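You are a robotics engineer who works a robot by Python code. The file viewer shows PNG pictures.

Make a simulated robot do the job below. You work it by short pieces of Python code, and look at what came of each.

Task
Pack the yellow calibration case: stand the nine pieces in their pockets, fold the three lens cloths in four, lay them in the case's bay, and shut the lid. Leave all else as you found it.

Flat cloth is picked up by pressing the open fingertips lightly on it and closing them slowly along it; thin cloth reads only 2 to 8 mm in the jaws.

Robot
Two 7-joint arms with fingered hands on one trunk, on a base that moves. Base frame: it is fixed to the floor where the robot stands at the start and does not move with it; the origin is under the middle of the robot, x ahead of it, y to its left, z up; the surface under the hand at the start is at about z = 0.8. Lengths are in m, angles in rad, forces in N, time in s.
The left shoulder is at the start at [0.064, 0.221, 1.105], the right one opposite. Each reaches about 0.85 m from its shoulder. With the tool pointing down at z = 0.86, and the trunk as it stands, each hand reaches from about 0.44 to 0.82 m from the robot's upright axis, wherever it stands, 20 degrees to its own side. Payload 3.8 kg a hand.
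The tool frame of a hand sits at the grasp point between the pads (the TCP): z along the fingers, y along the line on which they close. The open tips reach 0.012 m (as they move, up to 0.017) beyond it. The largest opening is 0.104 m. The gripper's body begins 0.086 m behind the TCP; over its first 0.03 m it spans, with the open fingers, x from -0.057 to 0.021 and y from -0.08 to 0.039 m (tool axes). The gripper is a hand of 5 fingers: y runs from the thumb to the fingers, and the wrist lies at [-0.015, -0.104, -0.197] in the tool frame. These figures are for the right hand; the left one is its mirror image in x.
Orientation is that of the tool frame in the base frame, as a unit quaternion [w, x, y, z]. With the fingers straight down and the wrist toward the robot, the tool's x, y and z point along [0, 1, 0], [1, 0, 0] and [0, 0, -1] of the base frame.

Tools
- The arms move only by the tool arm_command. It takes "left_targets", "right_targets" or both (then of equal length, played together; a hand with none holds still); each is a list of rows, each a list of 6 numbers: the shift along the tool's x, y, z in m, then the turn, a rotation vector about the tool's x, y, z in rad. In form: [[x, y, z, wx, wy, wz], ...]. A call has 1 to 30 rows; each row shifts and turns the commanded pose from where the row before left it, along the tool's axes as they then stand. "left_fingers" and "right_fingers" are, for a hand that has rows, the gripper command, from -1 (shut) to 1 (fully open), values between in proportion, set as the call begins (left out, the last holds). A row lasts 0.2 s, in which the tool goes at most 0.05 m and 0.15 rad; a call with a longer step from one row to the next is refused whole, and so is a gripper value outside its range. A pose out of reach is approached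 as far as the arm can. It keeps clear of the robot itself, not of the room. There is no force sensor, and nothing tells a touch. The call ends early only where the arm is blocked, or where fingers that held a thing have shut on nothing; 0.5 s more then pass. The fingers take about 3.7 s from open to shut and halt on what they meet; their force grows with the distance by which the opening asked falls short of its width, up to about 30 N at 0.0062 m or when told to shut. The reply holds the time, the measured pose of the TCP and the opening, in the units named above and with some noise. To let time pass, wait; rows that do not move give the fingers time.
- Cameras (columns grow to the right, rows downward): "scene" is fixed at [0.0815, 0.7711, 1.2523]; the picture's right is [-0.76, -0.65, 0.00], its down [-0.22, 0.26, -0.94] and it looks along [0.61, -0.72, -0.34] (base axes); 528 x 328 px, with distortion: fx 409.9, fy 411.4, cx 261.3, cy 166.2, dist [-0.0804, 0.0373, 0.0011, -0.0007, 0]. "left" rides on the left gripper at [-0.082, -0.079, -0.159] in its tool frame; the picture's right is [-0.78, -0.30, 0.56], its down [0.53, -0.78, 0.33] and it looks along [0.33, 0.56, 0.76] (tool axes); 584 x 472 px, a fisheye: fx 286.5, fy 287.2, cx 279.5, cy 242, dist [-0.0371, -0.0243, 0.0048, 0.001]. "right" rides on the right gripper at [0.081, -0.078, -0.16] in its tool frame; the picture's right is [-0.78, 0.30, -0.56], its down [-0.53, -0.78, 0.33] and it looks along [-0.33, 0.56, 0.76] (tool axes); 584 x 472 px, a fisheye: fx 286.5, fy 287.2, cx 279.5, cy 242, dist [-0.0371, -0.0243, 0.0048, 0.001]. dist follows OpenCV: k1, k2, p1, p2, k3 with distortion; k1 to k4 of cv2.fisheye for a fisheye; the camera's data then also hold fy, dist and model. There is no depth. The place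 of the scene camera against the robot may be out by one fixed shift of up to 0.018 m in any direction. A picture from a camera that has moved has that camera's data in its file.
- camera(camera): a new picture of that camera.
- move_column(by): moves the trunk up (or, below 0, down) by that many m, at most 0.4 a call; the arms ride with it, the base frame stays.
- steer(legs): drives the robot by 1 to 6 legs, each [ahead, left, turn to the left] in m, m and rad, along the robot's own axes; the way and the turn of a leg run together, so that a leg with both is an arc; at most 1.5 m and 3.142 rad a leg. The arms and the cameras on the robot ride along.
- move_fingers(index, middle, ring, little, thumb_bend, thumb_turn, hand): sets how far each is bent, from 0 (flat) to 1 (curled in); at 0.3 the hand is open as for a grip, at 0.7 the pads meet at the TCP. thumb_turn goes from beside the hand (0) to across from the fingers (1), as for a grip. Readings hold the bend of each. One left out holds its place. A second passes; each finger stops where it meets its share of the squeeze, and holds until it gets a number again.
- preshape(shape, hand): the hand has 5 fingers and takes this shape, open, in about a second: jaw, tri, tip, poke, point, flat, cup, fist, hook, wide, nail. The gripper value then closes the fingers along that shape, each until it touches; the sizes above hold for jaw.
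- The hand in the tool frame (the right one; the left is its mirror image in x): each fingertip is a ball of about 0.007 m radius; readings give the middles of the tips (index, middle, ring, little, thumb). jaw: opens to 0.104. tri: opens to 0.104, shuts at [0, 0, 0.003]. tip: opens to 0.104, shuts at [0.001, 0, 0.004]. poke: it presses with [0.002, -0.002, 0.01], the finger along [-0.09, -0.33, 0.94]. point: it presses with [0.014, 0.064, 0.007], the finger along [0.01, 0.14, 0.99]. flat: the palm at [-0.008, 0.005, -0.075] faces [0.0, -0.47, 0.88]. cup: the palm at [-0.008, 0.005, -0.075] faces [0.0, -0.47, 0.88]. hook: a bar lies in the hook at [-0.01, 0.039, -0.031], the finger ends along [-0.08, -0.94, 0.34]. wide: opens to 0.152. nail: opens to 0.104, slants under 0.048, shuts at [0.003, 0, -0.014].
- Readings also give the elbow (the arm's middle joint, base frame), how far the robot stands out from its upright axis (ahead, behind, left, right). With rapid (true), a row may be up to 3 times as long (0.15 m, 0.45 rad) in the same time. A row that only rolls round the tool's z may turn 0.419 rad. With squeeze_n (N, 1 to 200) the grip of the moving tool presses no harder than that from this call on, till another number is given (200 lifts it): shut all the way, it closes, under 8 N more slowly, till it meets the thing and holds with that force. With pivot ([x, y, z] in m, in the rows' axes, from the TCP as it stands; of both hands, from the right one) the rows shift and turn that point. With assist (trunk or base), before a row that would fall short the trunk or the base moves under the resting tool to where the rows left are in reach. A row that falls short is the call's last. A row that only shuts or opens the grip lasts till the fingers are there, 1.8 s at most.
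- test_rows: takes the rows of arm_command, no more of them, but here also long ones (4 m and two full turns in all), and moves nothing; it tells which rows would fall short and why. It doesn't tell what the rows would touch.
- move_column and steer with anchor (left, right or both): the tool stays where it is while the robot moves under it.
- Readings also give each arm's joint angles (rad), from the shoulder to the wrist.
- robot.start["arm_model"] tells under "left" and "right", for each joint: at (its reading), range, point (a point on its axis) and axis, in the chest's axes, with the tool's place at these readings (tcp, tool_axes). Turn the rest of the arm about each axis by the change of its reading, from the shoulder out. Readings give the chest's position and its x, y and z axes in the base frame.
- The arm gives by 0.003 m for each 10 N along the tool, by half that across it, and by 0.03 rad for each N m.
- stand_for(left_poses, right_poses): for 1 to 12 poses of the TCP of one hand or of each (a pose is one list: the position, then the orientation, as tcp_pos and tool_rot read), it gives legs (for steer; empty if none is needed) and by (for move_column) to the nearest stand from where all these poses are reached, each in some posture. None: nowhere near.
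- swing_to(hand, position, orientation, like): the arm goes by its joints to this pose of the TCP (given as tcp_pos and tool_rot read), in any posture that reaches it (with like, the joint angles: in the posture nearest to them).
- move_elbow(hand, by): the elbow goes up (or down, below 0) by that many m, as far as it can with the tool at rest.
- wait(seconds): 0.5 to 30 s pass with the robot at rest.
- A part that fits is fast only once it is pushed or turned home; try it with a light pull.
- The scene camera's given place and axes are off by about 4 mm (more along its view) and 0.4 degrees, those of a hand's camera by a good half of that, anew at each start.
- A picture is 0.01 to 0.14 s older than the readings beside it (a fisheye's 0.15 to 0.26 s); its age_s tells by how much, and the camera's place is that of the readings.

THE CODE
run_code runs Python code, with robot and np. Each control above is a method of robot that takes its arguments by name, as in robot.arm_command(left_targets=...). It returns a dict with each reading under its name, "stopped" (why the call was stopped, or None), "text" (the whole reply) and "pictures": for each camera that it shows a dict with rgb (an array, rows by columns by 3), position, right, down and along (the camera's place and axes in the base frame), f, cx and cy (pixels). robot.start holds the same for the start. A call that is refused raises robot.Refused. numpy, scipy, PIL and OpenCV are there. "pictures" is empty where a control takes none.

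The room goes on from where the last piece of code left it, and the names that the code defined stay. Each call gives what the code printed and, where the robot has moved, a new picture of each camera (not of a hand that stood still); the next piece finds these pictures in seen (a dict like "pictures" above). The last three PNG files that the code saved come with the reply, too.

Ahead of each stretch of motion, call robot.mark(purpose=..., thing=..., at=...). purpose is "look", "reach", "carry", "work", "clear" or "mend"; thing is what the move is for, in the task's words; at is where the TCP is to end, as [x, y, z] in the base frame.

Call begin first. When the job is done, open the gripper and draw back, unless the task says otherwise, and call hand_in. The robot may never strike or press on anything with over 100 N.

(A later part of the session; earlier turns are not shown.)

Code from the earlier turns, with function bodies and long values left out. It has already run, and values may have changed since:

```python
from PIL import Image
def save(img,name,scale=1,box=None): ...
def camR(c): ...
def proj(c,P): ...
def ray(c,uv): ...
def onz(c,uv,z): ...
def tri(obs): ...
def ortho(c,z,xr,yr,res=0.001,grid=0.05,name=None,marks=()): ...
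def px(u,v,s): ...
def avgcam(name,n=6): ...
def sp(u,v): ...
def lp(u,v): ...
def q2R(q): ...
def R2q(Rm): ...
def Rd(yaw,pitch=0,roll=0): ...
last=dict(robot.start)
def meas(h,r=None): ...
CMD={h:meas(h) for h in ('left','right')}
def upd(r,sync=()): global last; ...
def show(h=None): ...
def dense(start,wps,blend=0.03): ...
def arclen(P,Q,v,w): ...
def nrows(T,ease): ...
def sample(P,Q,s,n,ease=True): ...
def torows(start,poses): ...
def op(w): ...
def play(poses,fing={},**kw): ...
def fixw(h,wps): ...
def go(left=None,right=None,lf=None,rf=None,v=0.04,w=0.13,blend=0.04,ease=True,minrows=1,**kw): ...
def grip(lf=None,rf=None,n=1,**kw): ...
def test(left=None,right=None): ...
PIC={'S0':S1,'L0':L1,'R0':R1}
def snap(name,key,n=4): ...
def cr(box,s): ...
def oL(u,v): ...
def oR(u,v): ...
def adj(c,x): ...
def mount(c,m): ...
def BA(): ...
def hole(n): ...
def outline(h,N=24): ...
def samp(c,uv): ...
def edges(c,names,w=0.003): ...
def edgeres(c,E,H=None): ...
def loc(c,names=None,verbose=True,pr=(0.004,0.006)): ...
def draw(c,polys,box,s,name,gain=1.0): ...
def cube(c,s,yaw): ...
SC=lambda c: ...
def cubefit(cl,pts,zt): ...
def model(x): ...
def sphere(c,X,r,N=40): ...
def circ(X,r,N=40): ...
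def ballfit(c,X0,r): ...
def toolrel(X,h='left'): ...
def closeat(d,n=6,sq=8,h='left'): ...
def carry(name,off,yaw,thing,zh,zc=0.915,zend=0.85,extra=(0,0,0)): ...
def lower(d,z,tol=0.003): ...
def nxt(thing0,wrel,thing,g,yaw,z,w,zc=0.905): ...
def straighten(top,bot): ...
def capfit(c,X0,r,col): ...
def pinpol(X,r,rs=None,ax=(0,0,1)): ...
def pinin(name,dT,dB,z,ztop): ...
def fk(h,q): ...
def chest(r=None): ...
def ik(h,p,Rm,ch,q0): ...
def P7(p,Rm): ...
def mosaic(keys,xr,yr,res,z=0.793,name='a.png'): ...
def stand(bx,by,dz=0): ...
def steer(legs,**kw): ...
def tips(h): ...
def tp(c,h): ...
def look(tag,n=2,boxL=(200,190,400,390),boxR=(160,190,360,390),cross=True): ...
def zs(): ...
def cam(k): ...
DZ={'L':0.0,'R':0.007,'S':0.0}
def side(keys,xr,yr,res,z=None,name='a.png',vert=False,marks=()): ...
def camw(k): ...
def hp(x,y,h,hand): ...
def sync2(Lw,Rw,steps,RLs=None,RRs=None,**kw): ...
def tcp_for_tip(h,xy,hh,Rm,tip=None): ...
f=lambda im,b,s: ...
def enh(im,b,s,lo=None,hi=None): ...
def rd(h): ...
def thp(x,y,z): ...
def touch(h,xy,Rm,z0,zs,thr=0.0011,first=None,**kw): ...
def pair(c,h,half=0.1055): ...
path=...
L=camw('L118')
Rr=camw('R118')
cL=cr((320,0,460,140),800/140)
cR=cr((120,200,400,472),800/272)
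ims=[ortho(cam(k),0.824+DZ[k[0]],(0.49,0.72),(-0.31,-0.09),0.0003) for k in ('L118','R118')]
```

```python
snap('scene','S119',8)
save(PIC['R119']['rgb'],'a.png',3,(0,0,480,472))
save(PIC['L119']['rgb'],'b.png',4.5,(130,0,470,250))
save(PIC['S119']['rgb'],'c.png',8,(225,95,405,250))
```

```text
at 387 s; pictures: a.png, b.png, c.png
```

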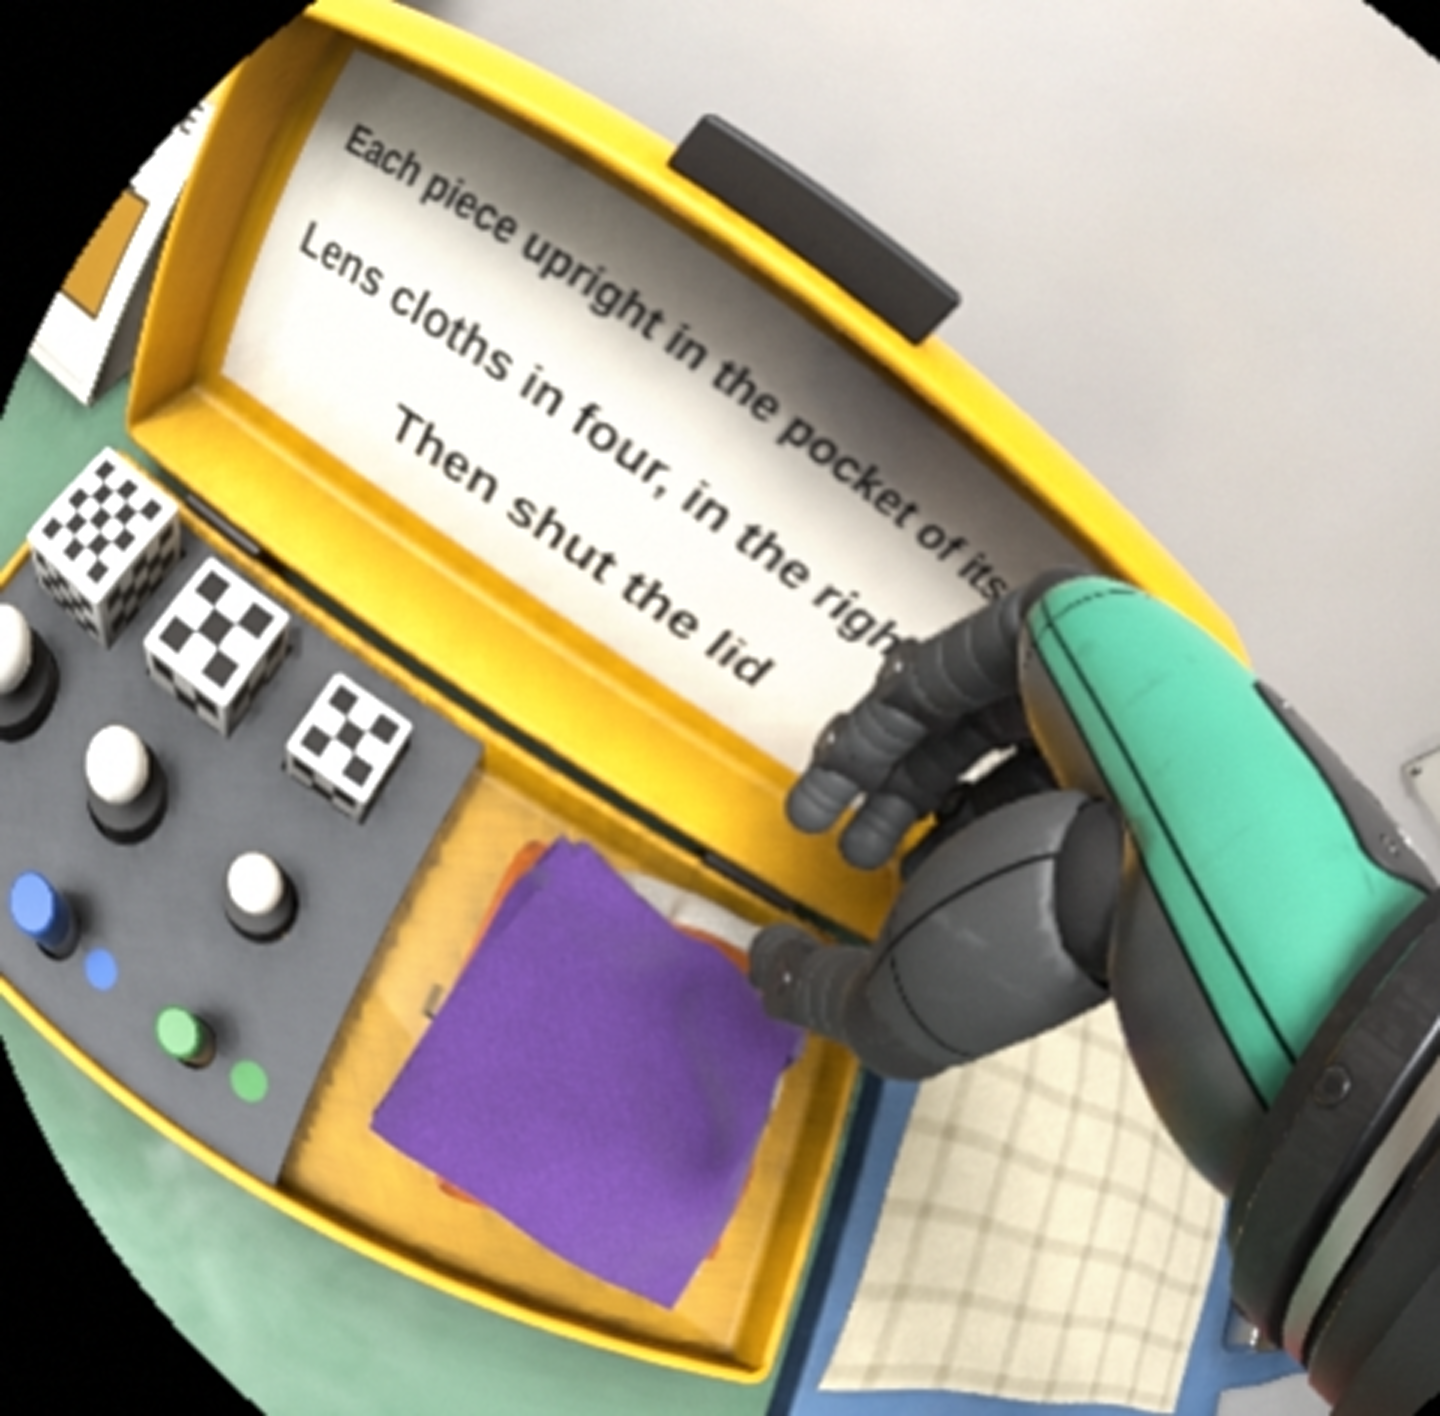

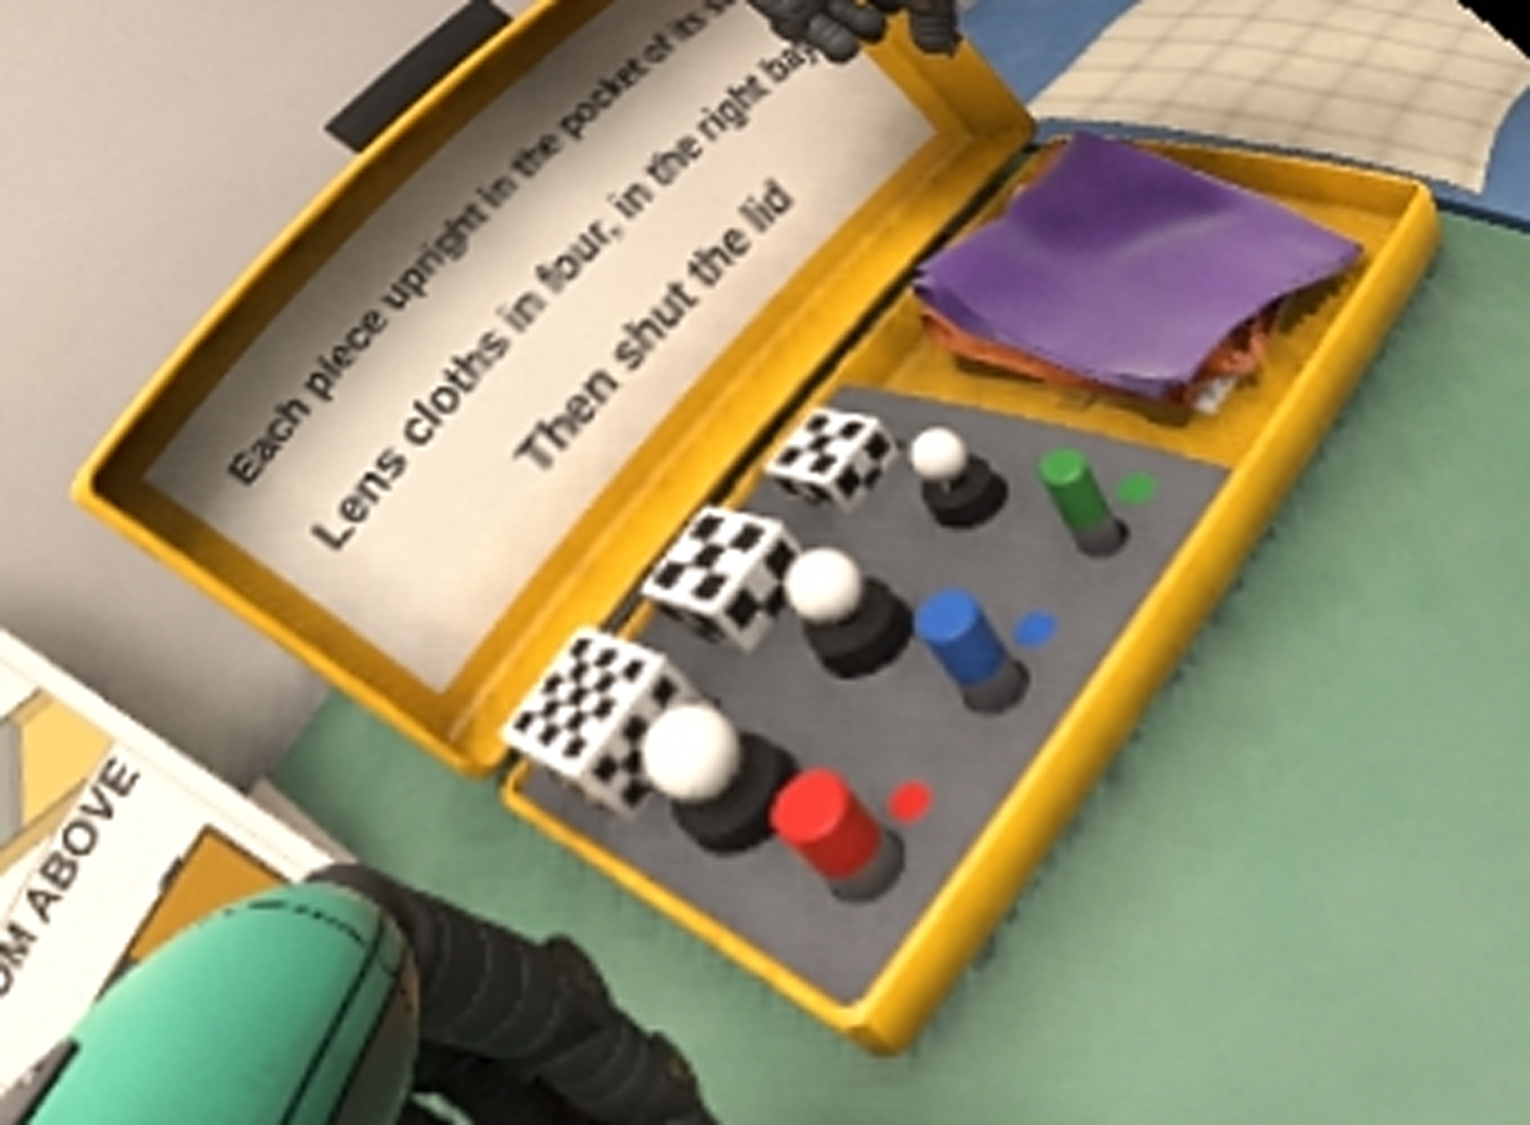

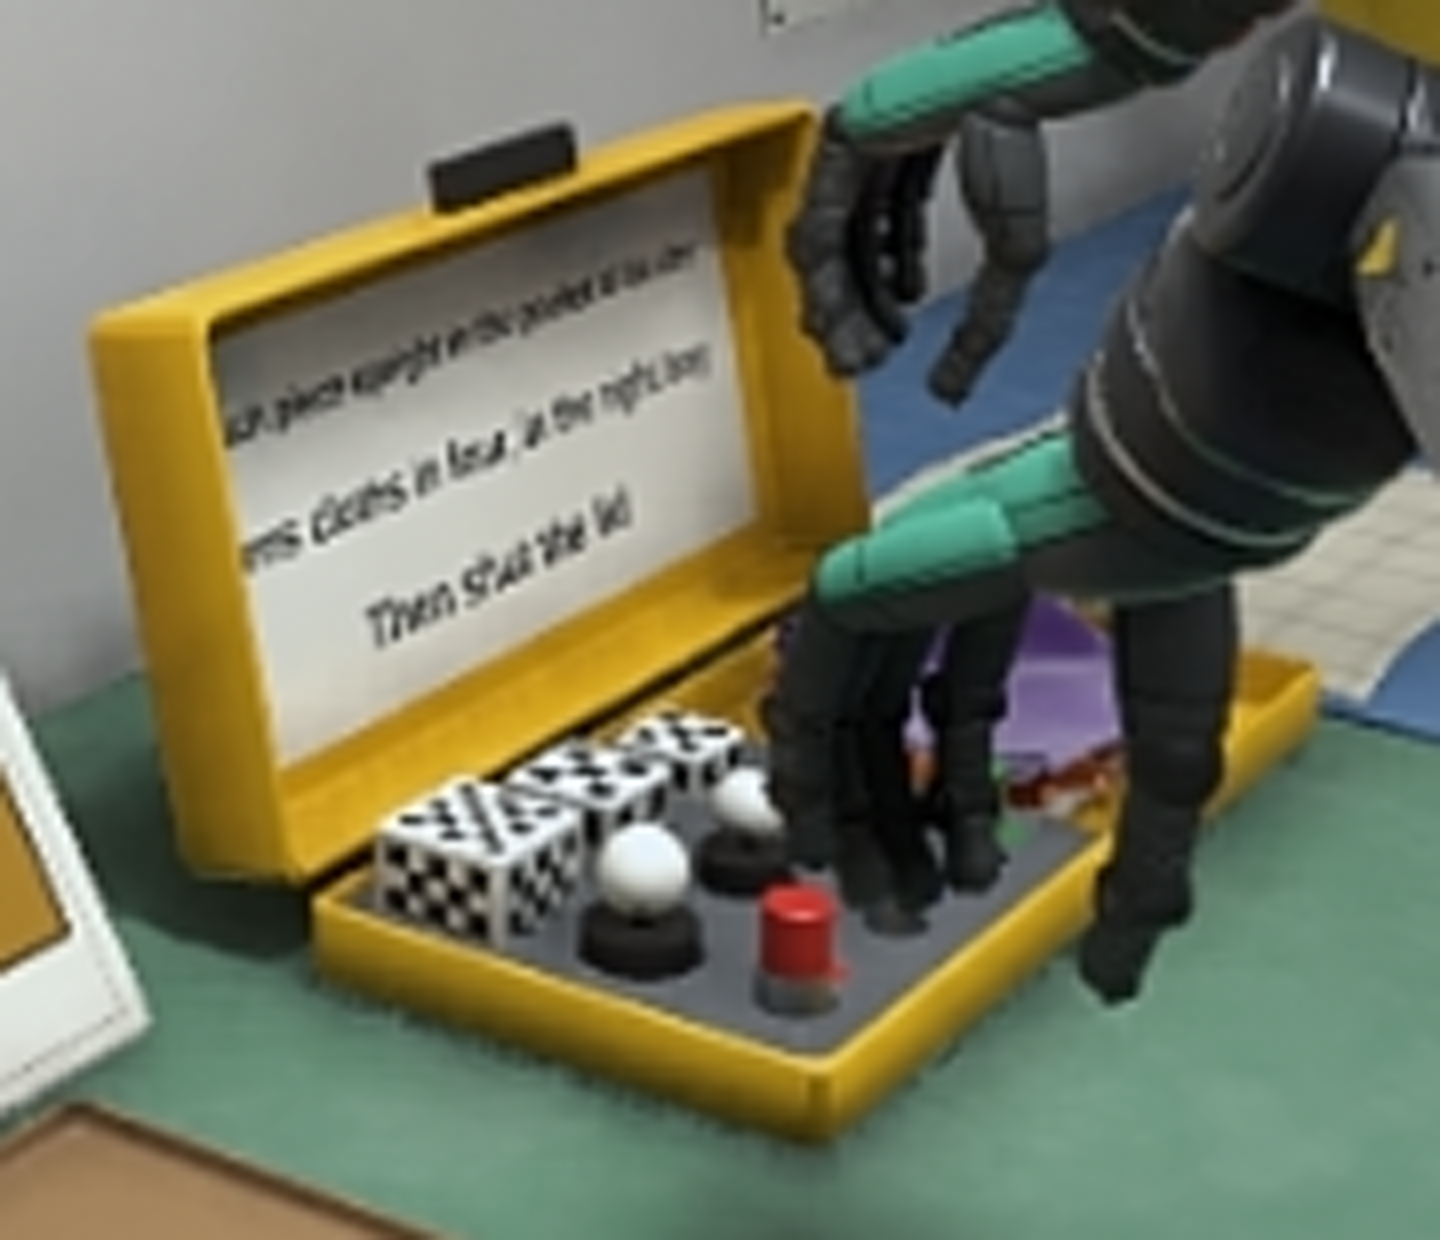

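```python
L=camw('L119'); Rr=camw('R119'); S=cam('S119')
cL=cr((130,0,470,250),4.5); cR=cr((0,0,480,472),3); cS=cr((225,95,405,250),8)
def T(n,**k):
    o=[]
    if 'l' in k: o.append((L,cL(*k['l'])))
    if 'r' in k: o.append((Rr,cR(*k['r'])))
    if 's' in k: o.append((S,cS(*k['s'])))
    X,e=tri(o); print(n,np.round(X,4),e); return X
tTL=T('tab top left',l=(326,128),r=(704,120),s=(436,168))
tBL=T('tab base left',l=(358,152),r=(668,165),s=(442,212))
tBR=T('tab base right',l=(512,20),r=(918,346),s=(578,168))
tTR=T('tab top right',r=(958,303),s=(573,125))
T('lid rim top-left',l=(82,492),s=(203,325))
T('lid rim bottom-left',l=(490,770),r=(130,432),s=(298,878))
T('base back-left',l=(508,795),s=(318,905))
T('base front-left',l=(860,1020),s=(825,1068))
T('base front-right',l=(1428,185),r=(762,1380),s=(1318,668))
T('lid rim bottom right',l=(1033,128),r=(878,935))
T('label TL',l=(148,480),r=(355,50)); T('label BL',l=(443,692),r=(220,372))
T('foam back right',l=(843,388),r=(483,745))
# knuckles from two right-camera views
print(tri([(Rr,cR(735,873)),(camw('R100'),(342.5,379))]))
print(tri([(Rr,cR(225,525)),(camw('R118'),(77,106))]))
```

```text
tab top left [ 0.7377 -0.0588  1.016 ] [0.4, 1.7, 0.6]
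tab base left [ 0.735  -0.0589  1.0012] [0.3, 1.3, 0.5]
tab base right [ 0.7384 -0.1387  1.0014] [0.8, 2.5, 0.6]
tab top right [ 0.74   -0.1386  1.0172] [2.4, 0.7]
lid rim top-left [0.7083 0.0873 0.9985] [0.4, 0.3]
lid rim bottom-left [0.6753 0.0835 0.8295] [0.8, 0.6, 0.5]
base back-left [0.6663 0.0853 0.8233] [0.4, 0.3]
base front-left [0.4939 0.072  0.822 ] [0.3, 0.2]
base front-right [ 0.5178 -0.303   0.8209] [1.0, 1.6, 0.3]
lid rim bottom right [ 0.7017 -0.2837  0.8295] [0.7, 1.2]
label TL [0.7461 0.0728 0.9756] [1.0, 1.5]
label BL [0.7165 0.0706 0.8409] [0.2, 0.2]
foam back right [ 0.6796 -0.1132  0.818 ] [0.4, 0.7]
(array([ 0.6912, -0.2165,  0.8299]), [1.2, 1.3])
(array([0.6757, 0.017 , 0.8279]), [0.2, 0.3])
at 387 s; pictures: none, as the robot has not moved
```

```python
print('wall at',onz(S,cS(140,680),0.793),onz(S,cS(30,718),0.793),onz(L,cL(330,690),0.793))
a=np.radians(3.8); U=np.array([np.cos(a),np.sin(a),0]); Z=np.array([0,0,1.]); H=np.array([0.6836,-0.1026,0.8285])+np.array([np.sin(a),-np.cos(a),0])*-0.004
def lidpt(th,r,n):
    t=np.radians(th); return H+U*(-r*np.cos(t)+n*np.sin(t))+Z*(r*np.sin(t)+n*np.cos(t))
def cage(th,p,rf_=0.160,nf=0.052,half=0.035):
    Rm=Rd(3.8,p); return (lidpt(th,rf_,nf)+Z*0.010-Rm@np.array([0,half,0.004]),Rm)
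pre=[([0.635,-0.165,1.03],Rd(4,12)),([0.67,-0.12,1.068],Rd(4,14)),cage(101,12,0.225,0.068,0.048),cage(101,8,0.160,0.066,0.048)]
arc=[cage(th,p,r_) for th,p,r_ in [(101,8,0.160),(90,14,0.160),(78,21,0.160),(66,27,0.160),(55,33,0.158),(42,39,0.153),(30,45,0.147),(17,52,0.140)]]
for p_,R_ in pre[2:]+arc: print(np.round(p_,3))
print(test(right=pre+arc)['text'][:500])
```

```text
wall at [ 0.8842 -0.0672  0.793 ] [ 0.8895 -0.0133  0.793 ] [0.888  0.1013 0.793 ]
[ 0.745 -0.095  1.04 ]
[ 0.73  -0.095  0.98 ]
[ 0.73  -0.096  0.985]
[ 0.7   -0.097  0.994]
[ 0.667 -0.1    0.997]
[ 0.633 -0.102  0.993]
[ 0.604 -0.104  0.982]
[ 0.575 -0.106  0.961]
[ 0.555 -0.107  0.935]
[ 0.54  -0.108  0.904]
every row is in reach
right fingertips at the last pose, as now bent (base frame): [[0.555, -0.102, 0.917], [0.556, -0.119, 0.916], [0.554, -0.136, 0.919], [0.547, -0.151, 0.928], [0.531, -0.11, 0.888]]
at 387 s; pictures: scene
```

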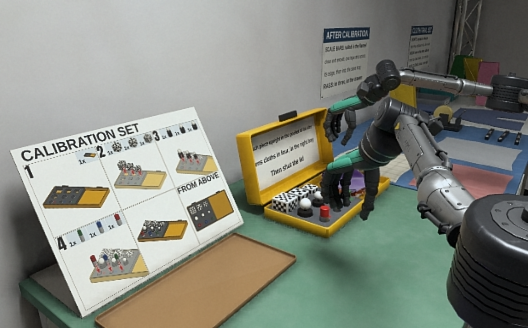

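```python
robot.mark(purpose='reach',thing='lid of the calibration case',at=[0.73,-0.096,0.982])
go(right=pre,rf=op(0.082),v=0.028,blend=0.025)
show('right')
snap('left','L120',3); snap('right','R120',3);snap('scene','S120',4)
Image.fromarray(np.hstack([enh(PIC['S120']['rgb'],(240,60,360,180),6),enh(PIC['R120']['rgb'],(150,180,390,420),3)])).save('a.png')
```

```text
right p [ 0.731  -0.0959  0.981 ] yaw 3.9 z [ 0.1451  0.0064 -0.9894] w 0.0802 err mm [ 0.5 -0.4  0.8] rot [-0.003 -0.006  0.001] q [1.792, 0.005, -1.361, 0.586, 0.997, -1.03, 0.593] elb [0.3109, -0.271, 1.1201]
t 389.8 stopped None chest [-0.0196, -0.0771, 1.112] base [-0.0436, -0.0793, -0.003]
at 390 s; pictures: scene, right, a.png
```

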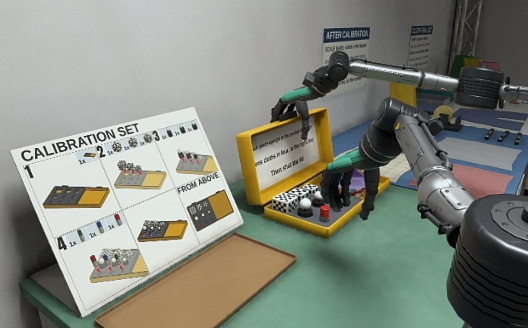

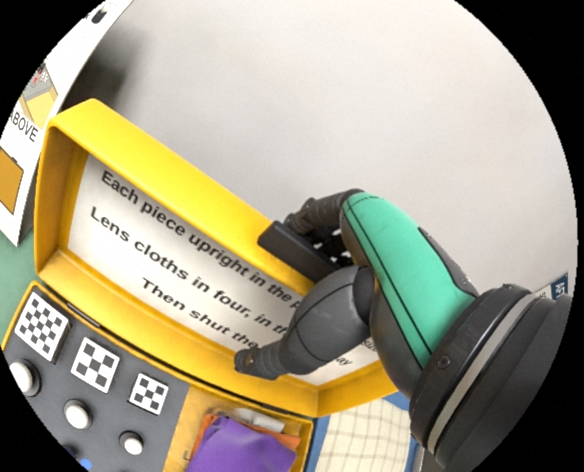

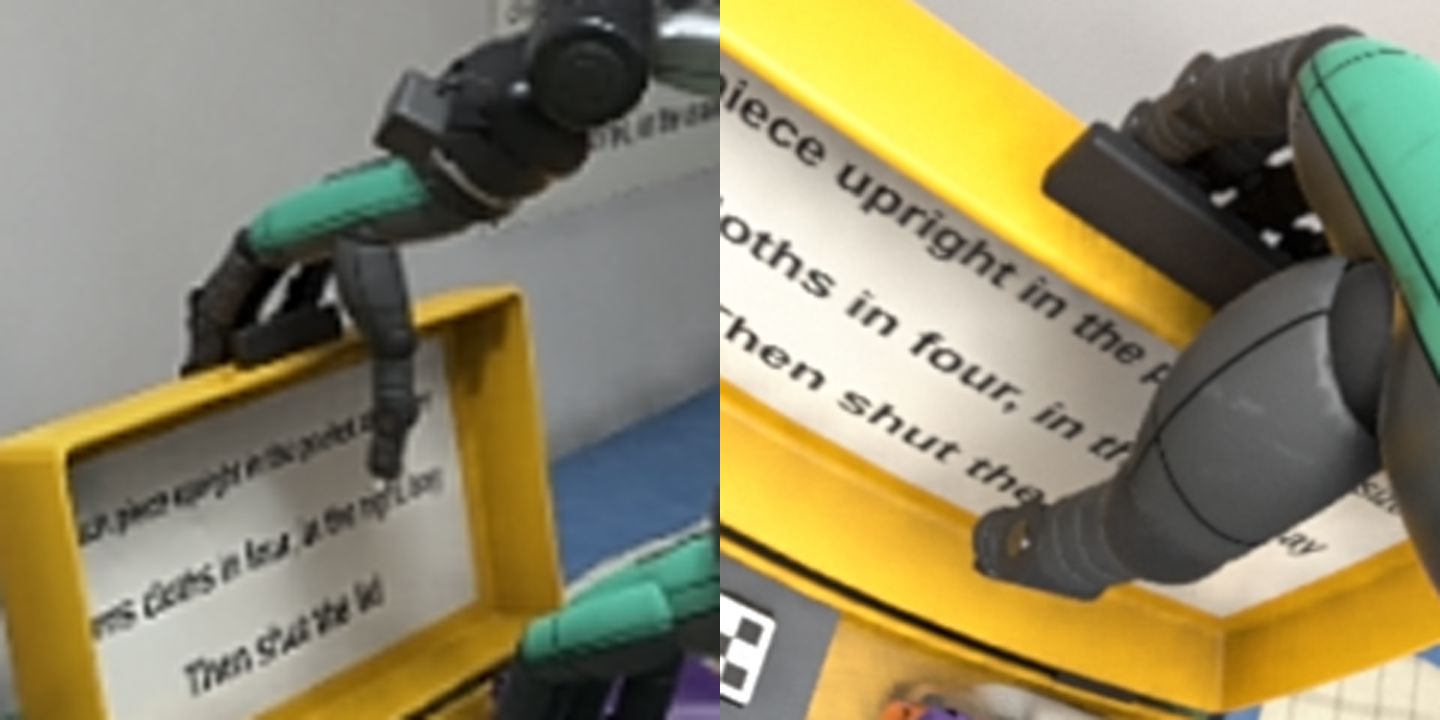

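```python
robot.mark(purpose='work',thing='lid of the calibration case',at=[0.535,-0.108,0.89])
a2=[cage(101,8,0.158,0.056)]+[cage(th,p,r_) for th,p,r_ in [(97,10,0.158),(90,14,0.158),(78,21,0.158),(66,27,0.158),(55,33,0.157)]]
sync2(None,[w[0] for w in a2],[4,2,2,3,3,3],RRs=[w[1] for w in a2],rf=op(0.056))
show('right'); print(last['right_fingertips'])
snap('left','L121',3); snap('right','R121',3);snap('scene','S121',4)
Image.fromarray(np.hstack([enh(PIC['S121']['rgb'],(250,70,400,240),720/170),enh(PIC['R121']['rgb'],(150,180,390,420),3)])).save('a.png')
```

```text
right p [ 0.6043 -0.1045  0.9812] yaw 3.7 z [ 0.5427  0.0352 -0.8392] w 0.0569 err mm [-0.2 -0.7 -0. ] rot [-0.     0.001 -0.001] q [1.676, 0.578, -1.513, 1.833, 0.319, -1.22, 1.405] elb [0.279, -0.434, 1.0829]
t 394.6 stopped None chest [-0.0194, -0.0775, 1.1115] base [-0.0436, -0.0793, -0.003]
[[0.0058, 0.0355, 0.0037], [-0.0115, 0.0358, 0.0044], [-0.0286, 0.0359, 0.0009], [-0.0435, 0.0376, -0.0116], [-0.0001, -0.0356, 0.003]]
at 395 s; pictures: scene, right, a.png
```

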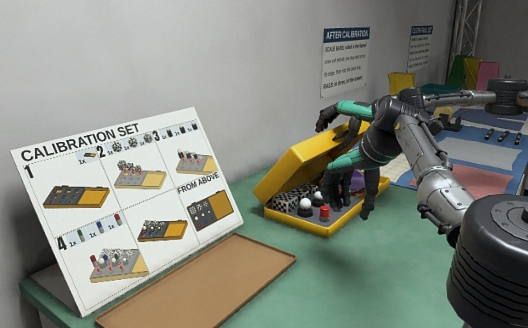

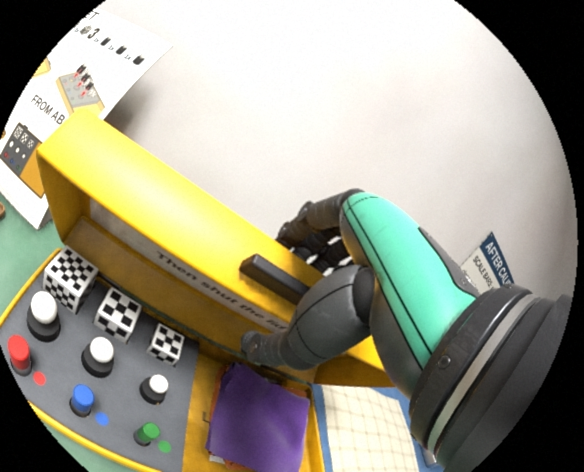

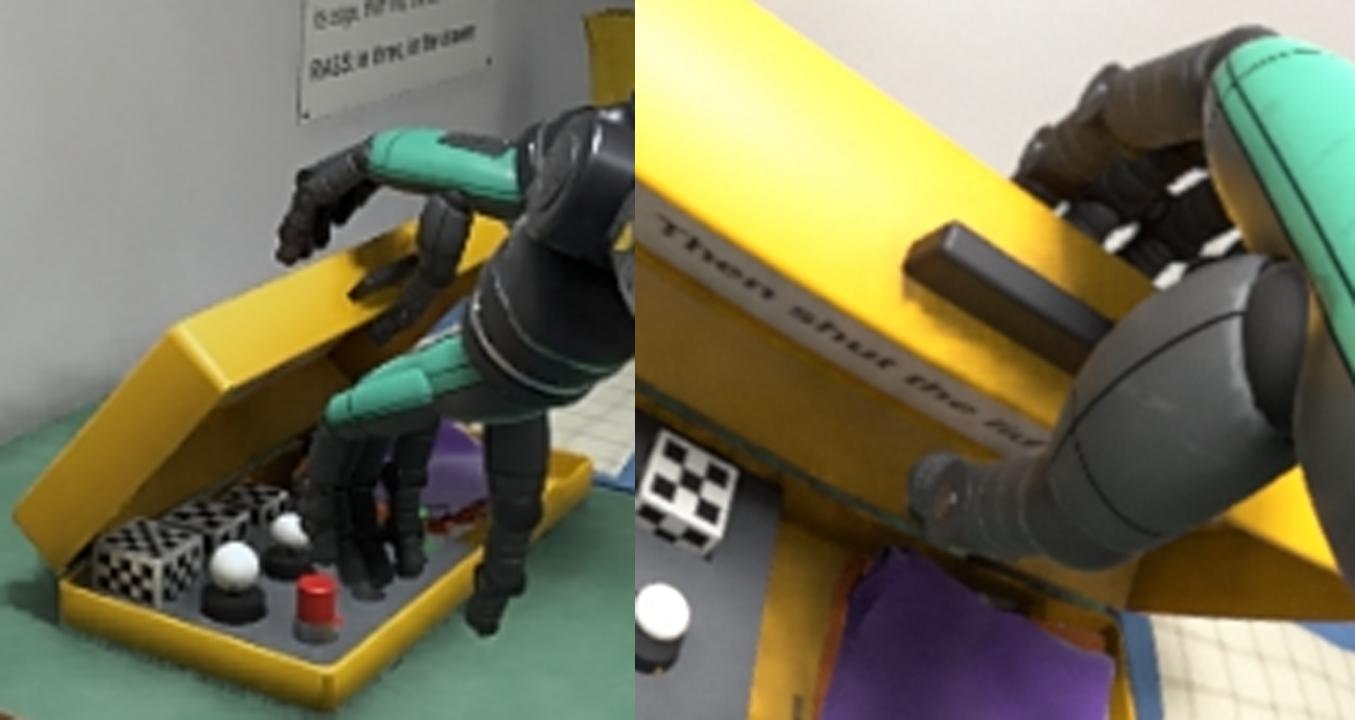

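```python
def lidstate(Rk,Sk,uvR,uvS):
    X,e=tri([(camw(Rk),uvR),(cam(Sk),uvS)]); d=X-H; th=np.degrees(np.arctan2(d[2],-d@U)); print('corner',np.round(X,4),e,'r',np.hypot(d[2],d@U),'angle',th+1.2); return th+1.2
th=lidstate('R121','S121',(37.5,152),(302.4,162.6))
t=tips('right')
for n_,p_ in (('index',t[0]),('thumb',t[4])):
    d=p_-Z*0.010-H; tt=np.radians(th)
    print(n_,'r',-(d@U)*np.cos(tt)+d[2]*np.sin(tt),'n',(d@U)*np.sin(tt)+d[2]*np.cos(tt))
X,e=tri([(camw('R121'),(246,343)),(cam('S121'),(339.5,148.5))]); print(X,e,t[4])
```

```text
corner [0.5686 0.0775 0.9671] [14.0, 4.0] r 0.17257553824740277 angle 54.61905993640165
index r 0.1570252647982264 n 0.05332704254978392
thumb r 0.16074751507230756 n -0.01768605416349006
[ 0.577  -0.1038  0.9466] [1.5, 0.4] [ 0.5761 -0.1064  0.9593]
at 395 s; pictures: none, as the robot has not moved
```

```python
V=np.array([-U[1],U[0],0]); vl=(np.array([0.7083,0.0873,0.9985])-H)@V
def onleft(c,uv):
    v=ray(c,uv); t=(vl-(c['position']-H)@V)/(v@V); X=c['position']+v*t; d=X-H
    return np.round(X,4),round(float(np.hypot(d[2],d@U)),4),round(float(np.degrees(np.arctan2(d[2],-d@U))),1)
print(onleft(cam('S121'),(302.4,162.6)),onleft(cam('S121'),(292.5,146.7)))
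print(onleft(camw('R121'),(37.5,152)),onleft(camw('R121'),(80,110)))
def lidwire(th):
    P=[]
    for v_ in (vl,vl-0.375):
        for (r0,n0),(r1,n1) in [((0,0.002),(0.177,0.002)),((0.177,0.002),(0.177,0.045)),((0.177,0.045),(0,0.045))]:
            P+= [lidpt(th,r0+(r1-r0)*s,n0+(n1-n0)*s)+V*v_ for s in np.linspace(0,1,25)]
    for n_ in (0.002,0.045): P+=[lidpt(th,0.177,n_)+V*(vl-0.375*s) for s in np.linspace(0,1,60)]
    return np.array(P)
base=np.array([lidpt(0,r_,-0.005)+V*v_ for r_,v_ in [(0.178*s,vl) for s in np.linspace(0,1,25)]+[(0.178,vl-0.375*s) for s in np.linspace(0,1,60)]])
draw(camw('R121'),[(lidwire(52),(255,0,0)),(base,(0,0,255))],(0,80,420,472),2.5,'a.png')
draw(cam('S121'),[(lidwire(52),(255,0,0)),(base,(0,0,255))],(245,100,405,245),6,'b.png')
```

```text
(array([0.5633, 0.0777, 0.9602]), 0.1704, 50.6) (array([0.5898, 0.0794, 0.9915]), 0.1823, 63.4)
(array([0.5741, 0.0784, 0.9737]), 0.1748, 56.2) (array([0.6091, 0.0807, 0.9979]), 0.1805, 69.8)
at 395 s; pictures: a.png, b.png
```

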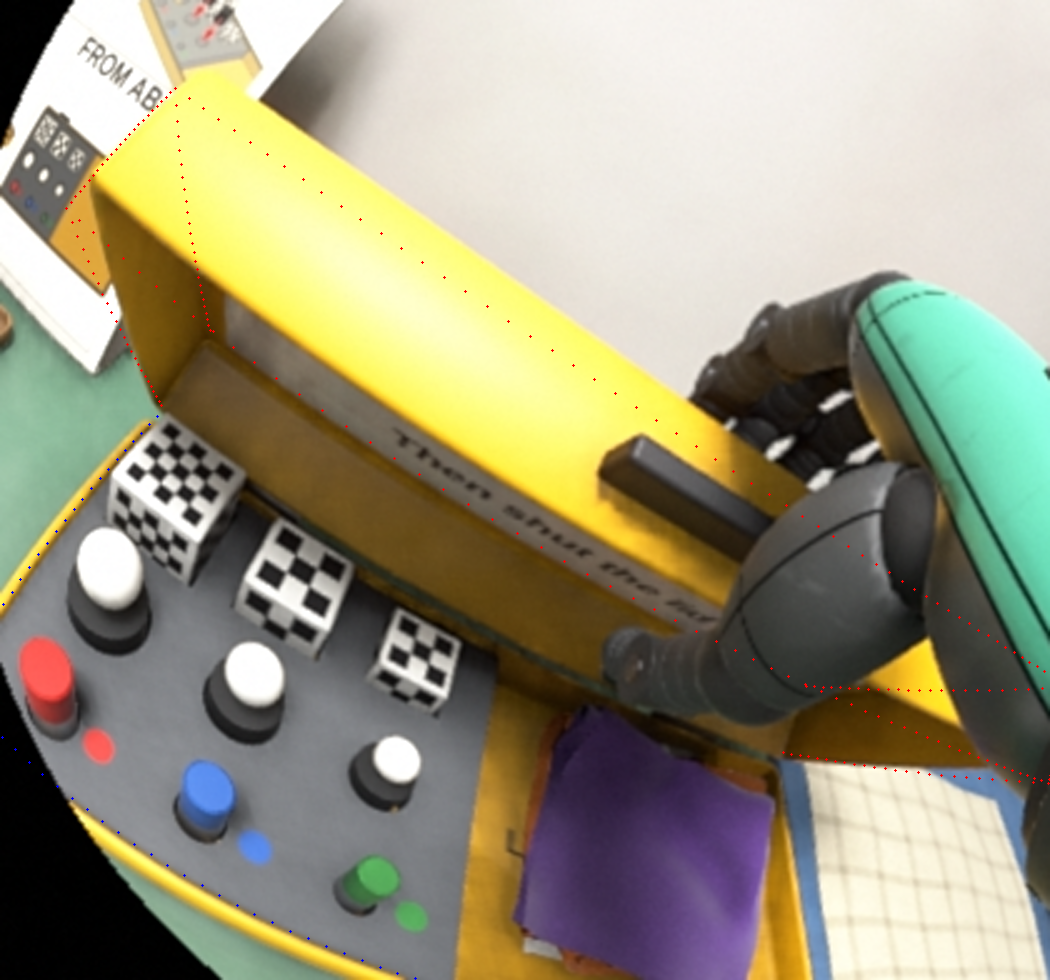

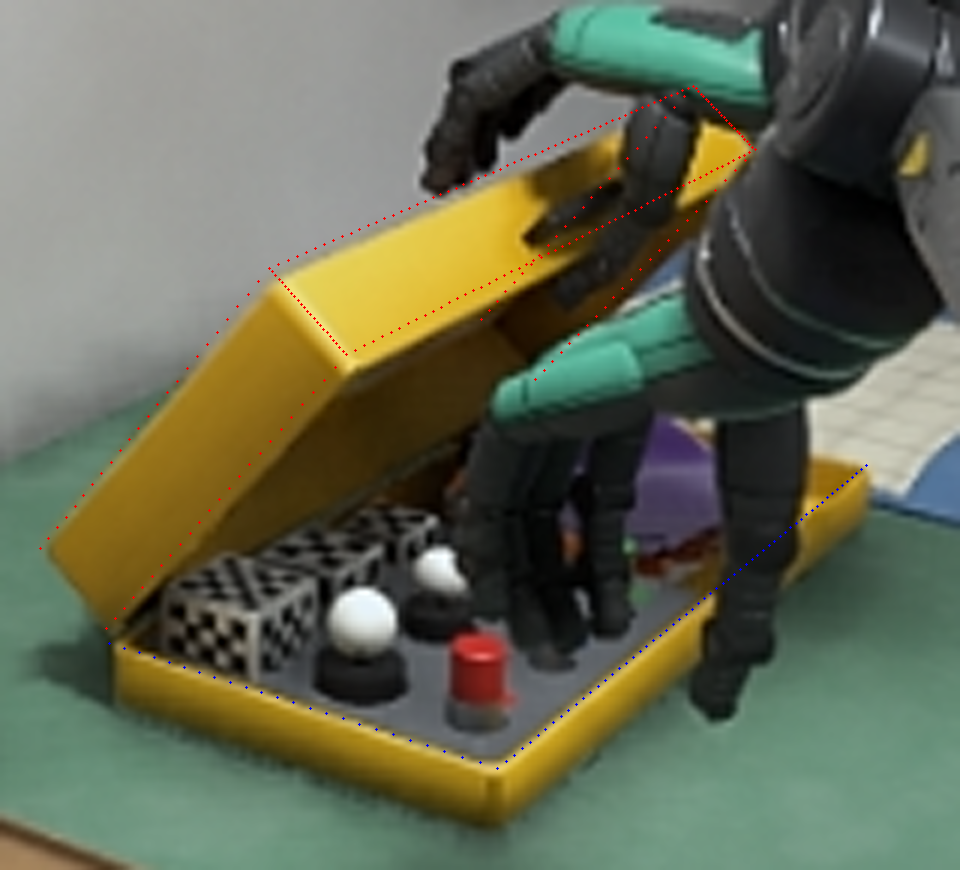

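```python
TH=np.array([0,-0.0356,0.003])
def thumbpose(P,p):
    Rm=Rd(3.8,p); return (np.array(P)+Z*0.010-Rm@TH,Rm)
a3=[thumbpose(lidpt(th,0.160,-0.005),p) for th,p in [(40,38),(29,44),(18,49),(9,52)]]
for w in a3: print(np.round(w[0],3))
sync2(None,[w[0] for w in a3],[3,3,3,4],RRs=[w[1] for w in a3])
show('right')
snap('left','L122',3); snap('right','R122',3);snap('scene','S122',4)
Image.fromarray(np.hstack([enh(PIC['L122']['rgb'],(280,0,500,220),720/220),enh(PIC['R122']['rgb'],(150,200,390,440),3)])).save('a.png')
```

```text
[ 0.584 -0.105  0.962]
[ 0.565 -0.106  0.939]
[ 0.551 -0.107  0.912]
[ 0.544 -0.108  0.888]
right p [ 0.5439 -0.1084  0.888 ] yaw 3.7 z [ 0.7872  0.0509 -0.6146] w 0.0572 err mm [-0.5 -0.6 -0.5] rot [ 0.    -0.001 -0.002] q [1.412, 0.63, -1.754, 1.986, -0.457, -1.368, 1.801] elb [0.2552, -0.4469, 1.0131]
t 397.7 stopped None chest [-0.0197, -0.0773, 1.1123] base [-0.0436, -0.0793, -0.003]
at 398 s; pictures: scene, right, a.png
```

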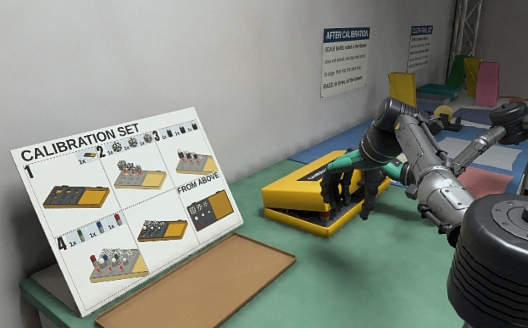

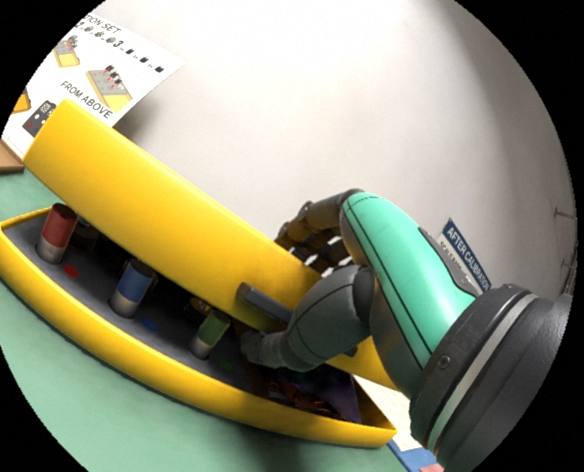

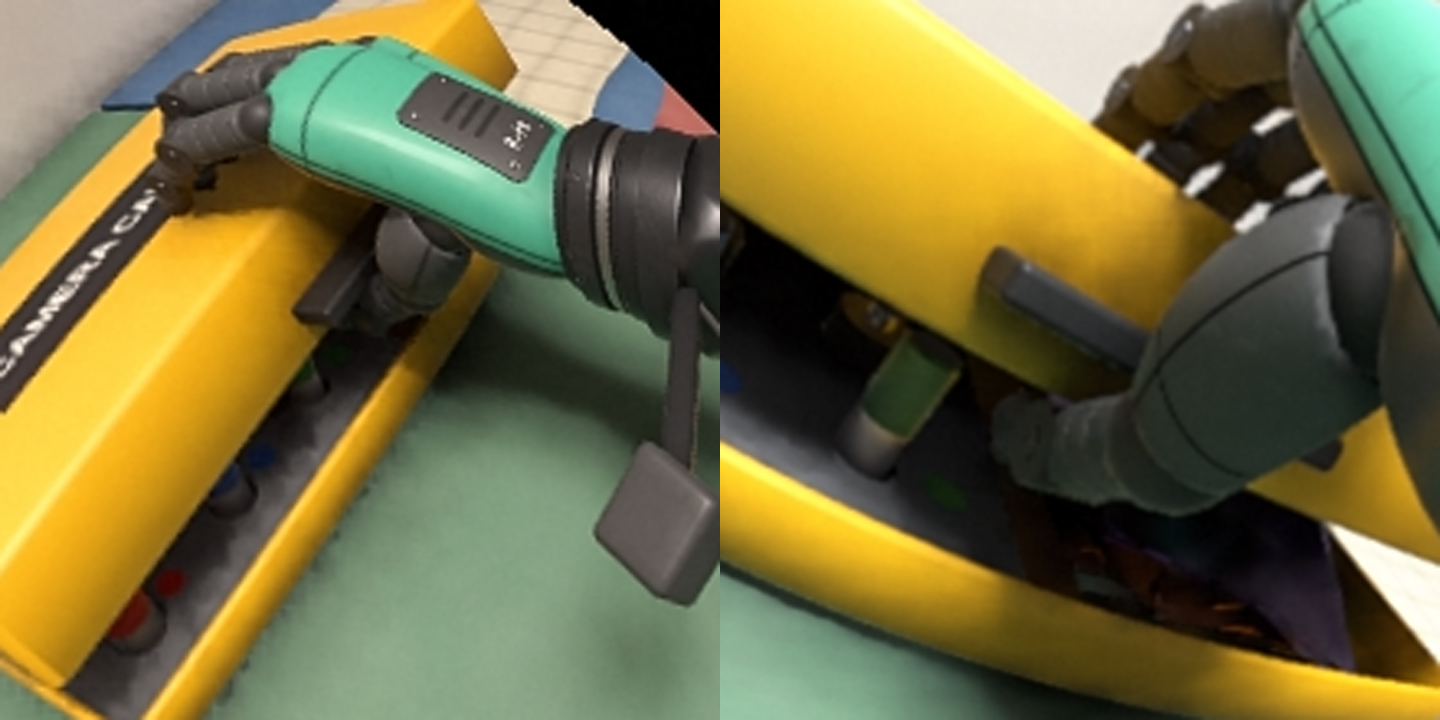

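```python
tp=lambda u_,z_: H+U*u_+Z*(z_-H[2])
a4=[thumbpose(tp(-0.168,0.843),52),thumbpose(tp(-0.192,0.842),52),thumbpose(tp(-0.195,0.829),52)]
sync2(None,[w[0] for w in a4],[2,5,3],RRs=[w[1] for w in a4]); rd('right')
print(tips('right'))
snap('left','L123',3); snap('right','R123',3);snap('scene','S123',4)
Image.fromarray(np.hstack([enh(PIC['L123']['rgb'],(280,0,500,220),720/220),enh(PIC['R123']['rgb'],(150,200,390,440),3)])).save('a.png')
```

```text
cmd 0.8689 z 0.8686 dz -0.3 rot [-1. -1.  1.] w 0.0565 tipy [ 0.0346  0.0348  0.0359 -0.0357] tipz [0.0043 0.0044 0.0009 0.0026]
[[ 0.5328 -0.1041  0.8933]
 [ 0.534  -0.1201  0.8933]
 [ 0.5331 -0.1379  0.8964]
 [ 0.5252 -0.1533  0.9054]
 [ 0.4887 -0.1123  0.8388]]
at 400 s; pictures: scene, right, a.png
```

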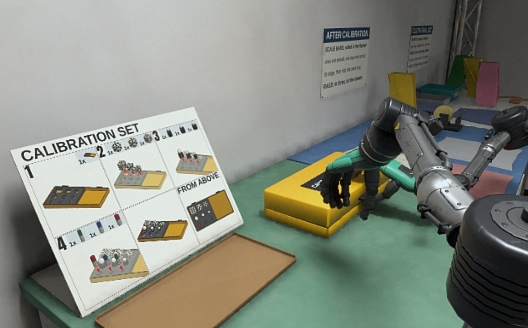

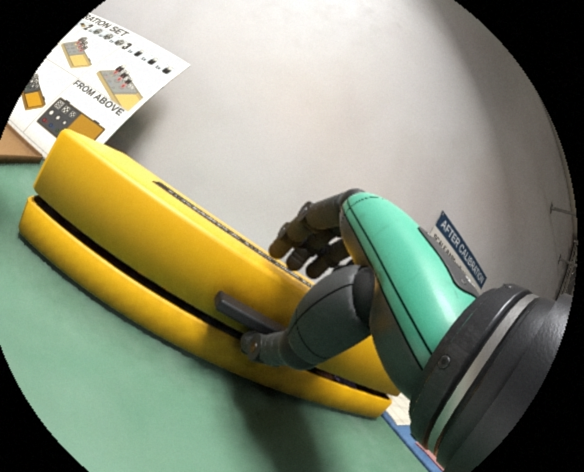

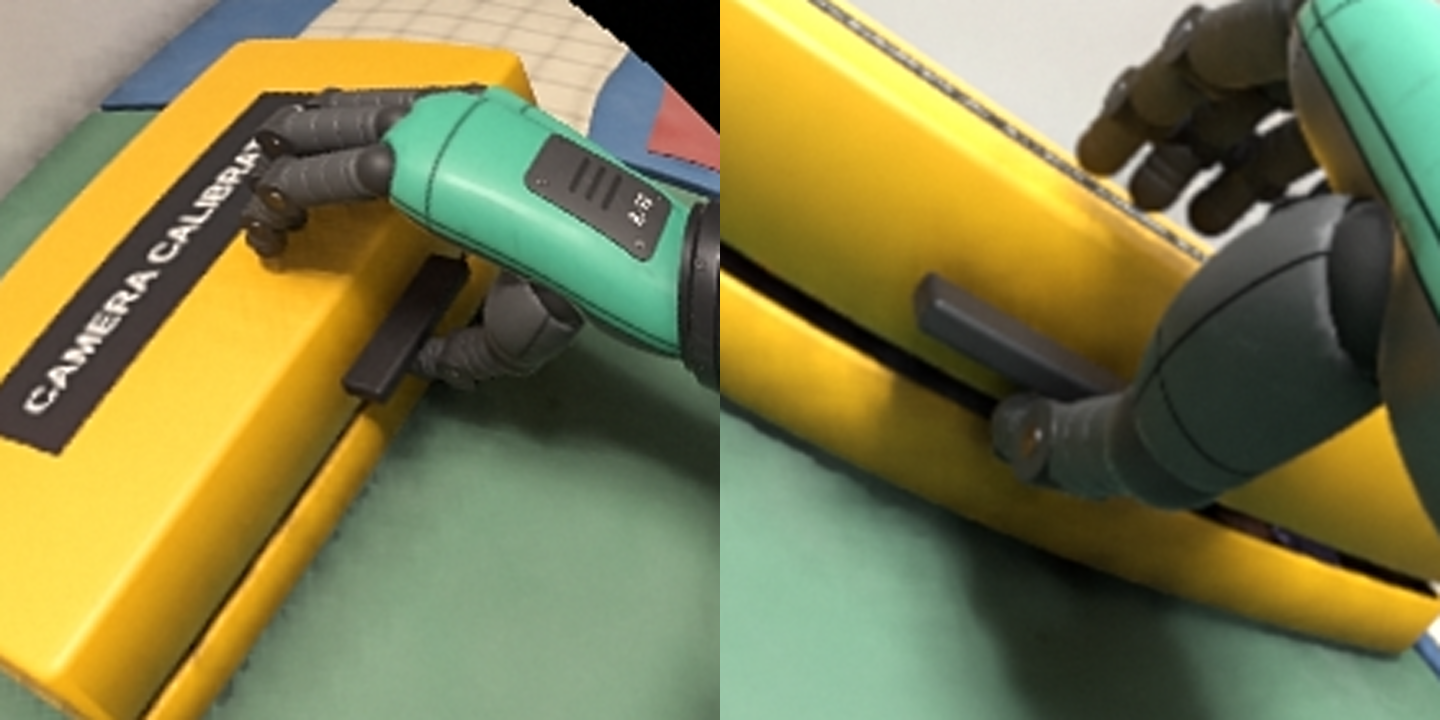

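```python
robot.mark(purpose='work',thing='lid of the calibration case',at=[0.511,-0.11,0.853])
p0,R0=CMD['right']; d0=meas('right')[0][2]-p0[2]
for dz in (0.008,0.012,0.015,0.018,0.021,0.024):
    play({'right':[(p0-Z*dz,R0)]}); rd('right')
    if meas('right')[0][2]-CMD['right'][0][2]-d0>0.0015 or last['stopped']: break
snap('left','L124',3); snap('right','R124',3);snap('scene','S124',4)
Image.fromarray(np.hstack([enh(PIC['S124']['rgb'],(255,160,345,250),8),enh(PIC['R124']['rgb'],(10,120,410,420),2.4)])).save('a.png')
```

```text
cmd 0.8609 z 0.8615 dz 0.6 rot [-2. -1.  3.] w 0.0546 tipy [ 0.0346  0.0348  0.0359 -0.035 ] tipz [0.0043 0.0044 0.0009 0.0031]
cmd 0.8569 z 0.8594 dz 2.5 rot [-5. -1.  4.] w 0.057 tipy [ 0.0358  0.0371  0.0359 -0.036 ] tipz [0.0037 0.0032 0.0009 0.0033]
at 401 s; pictures: scene, right, a.png
```

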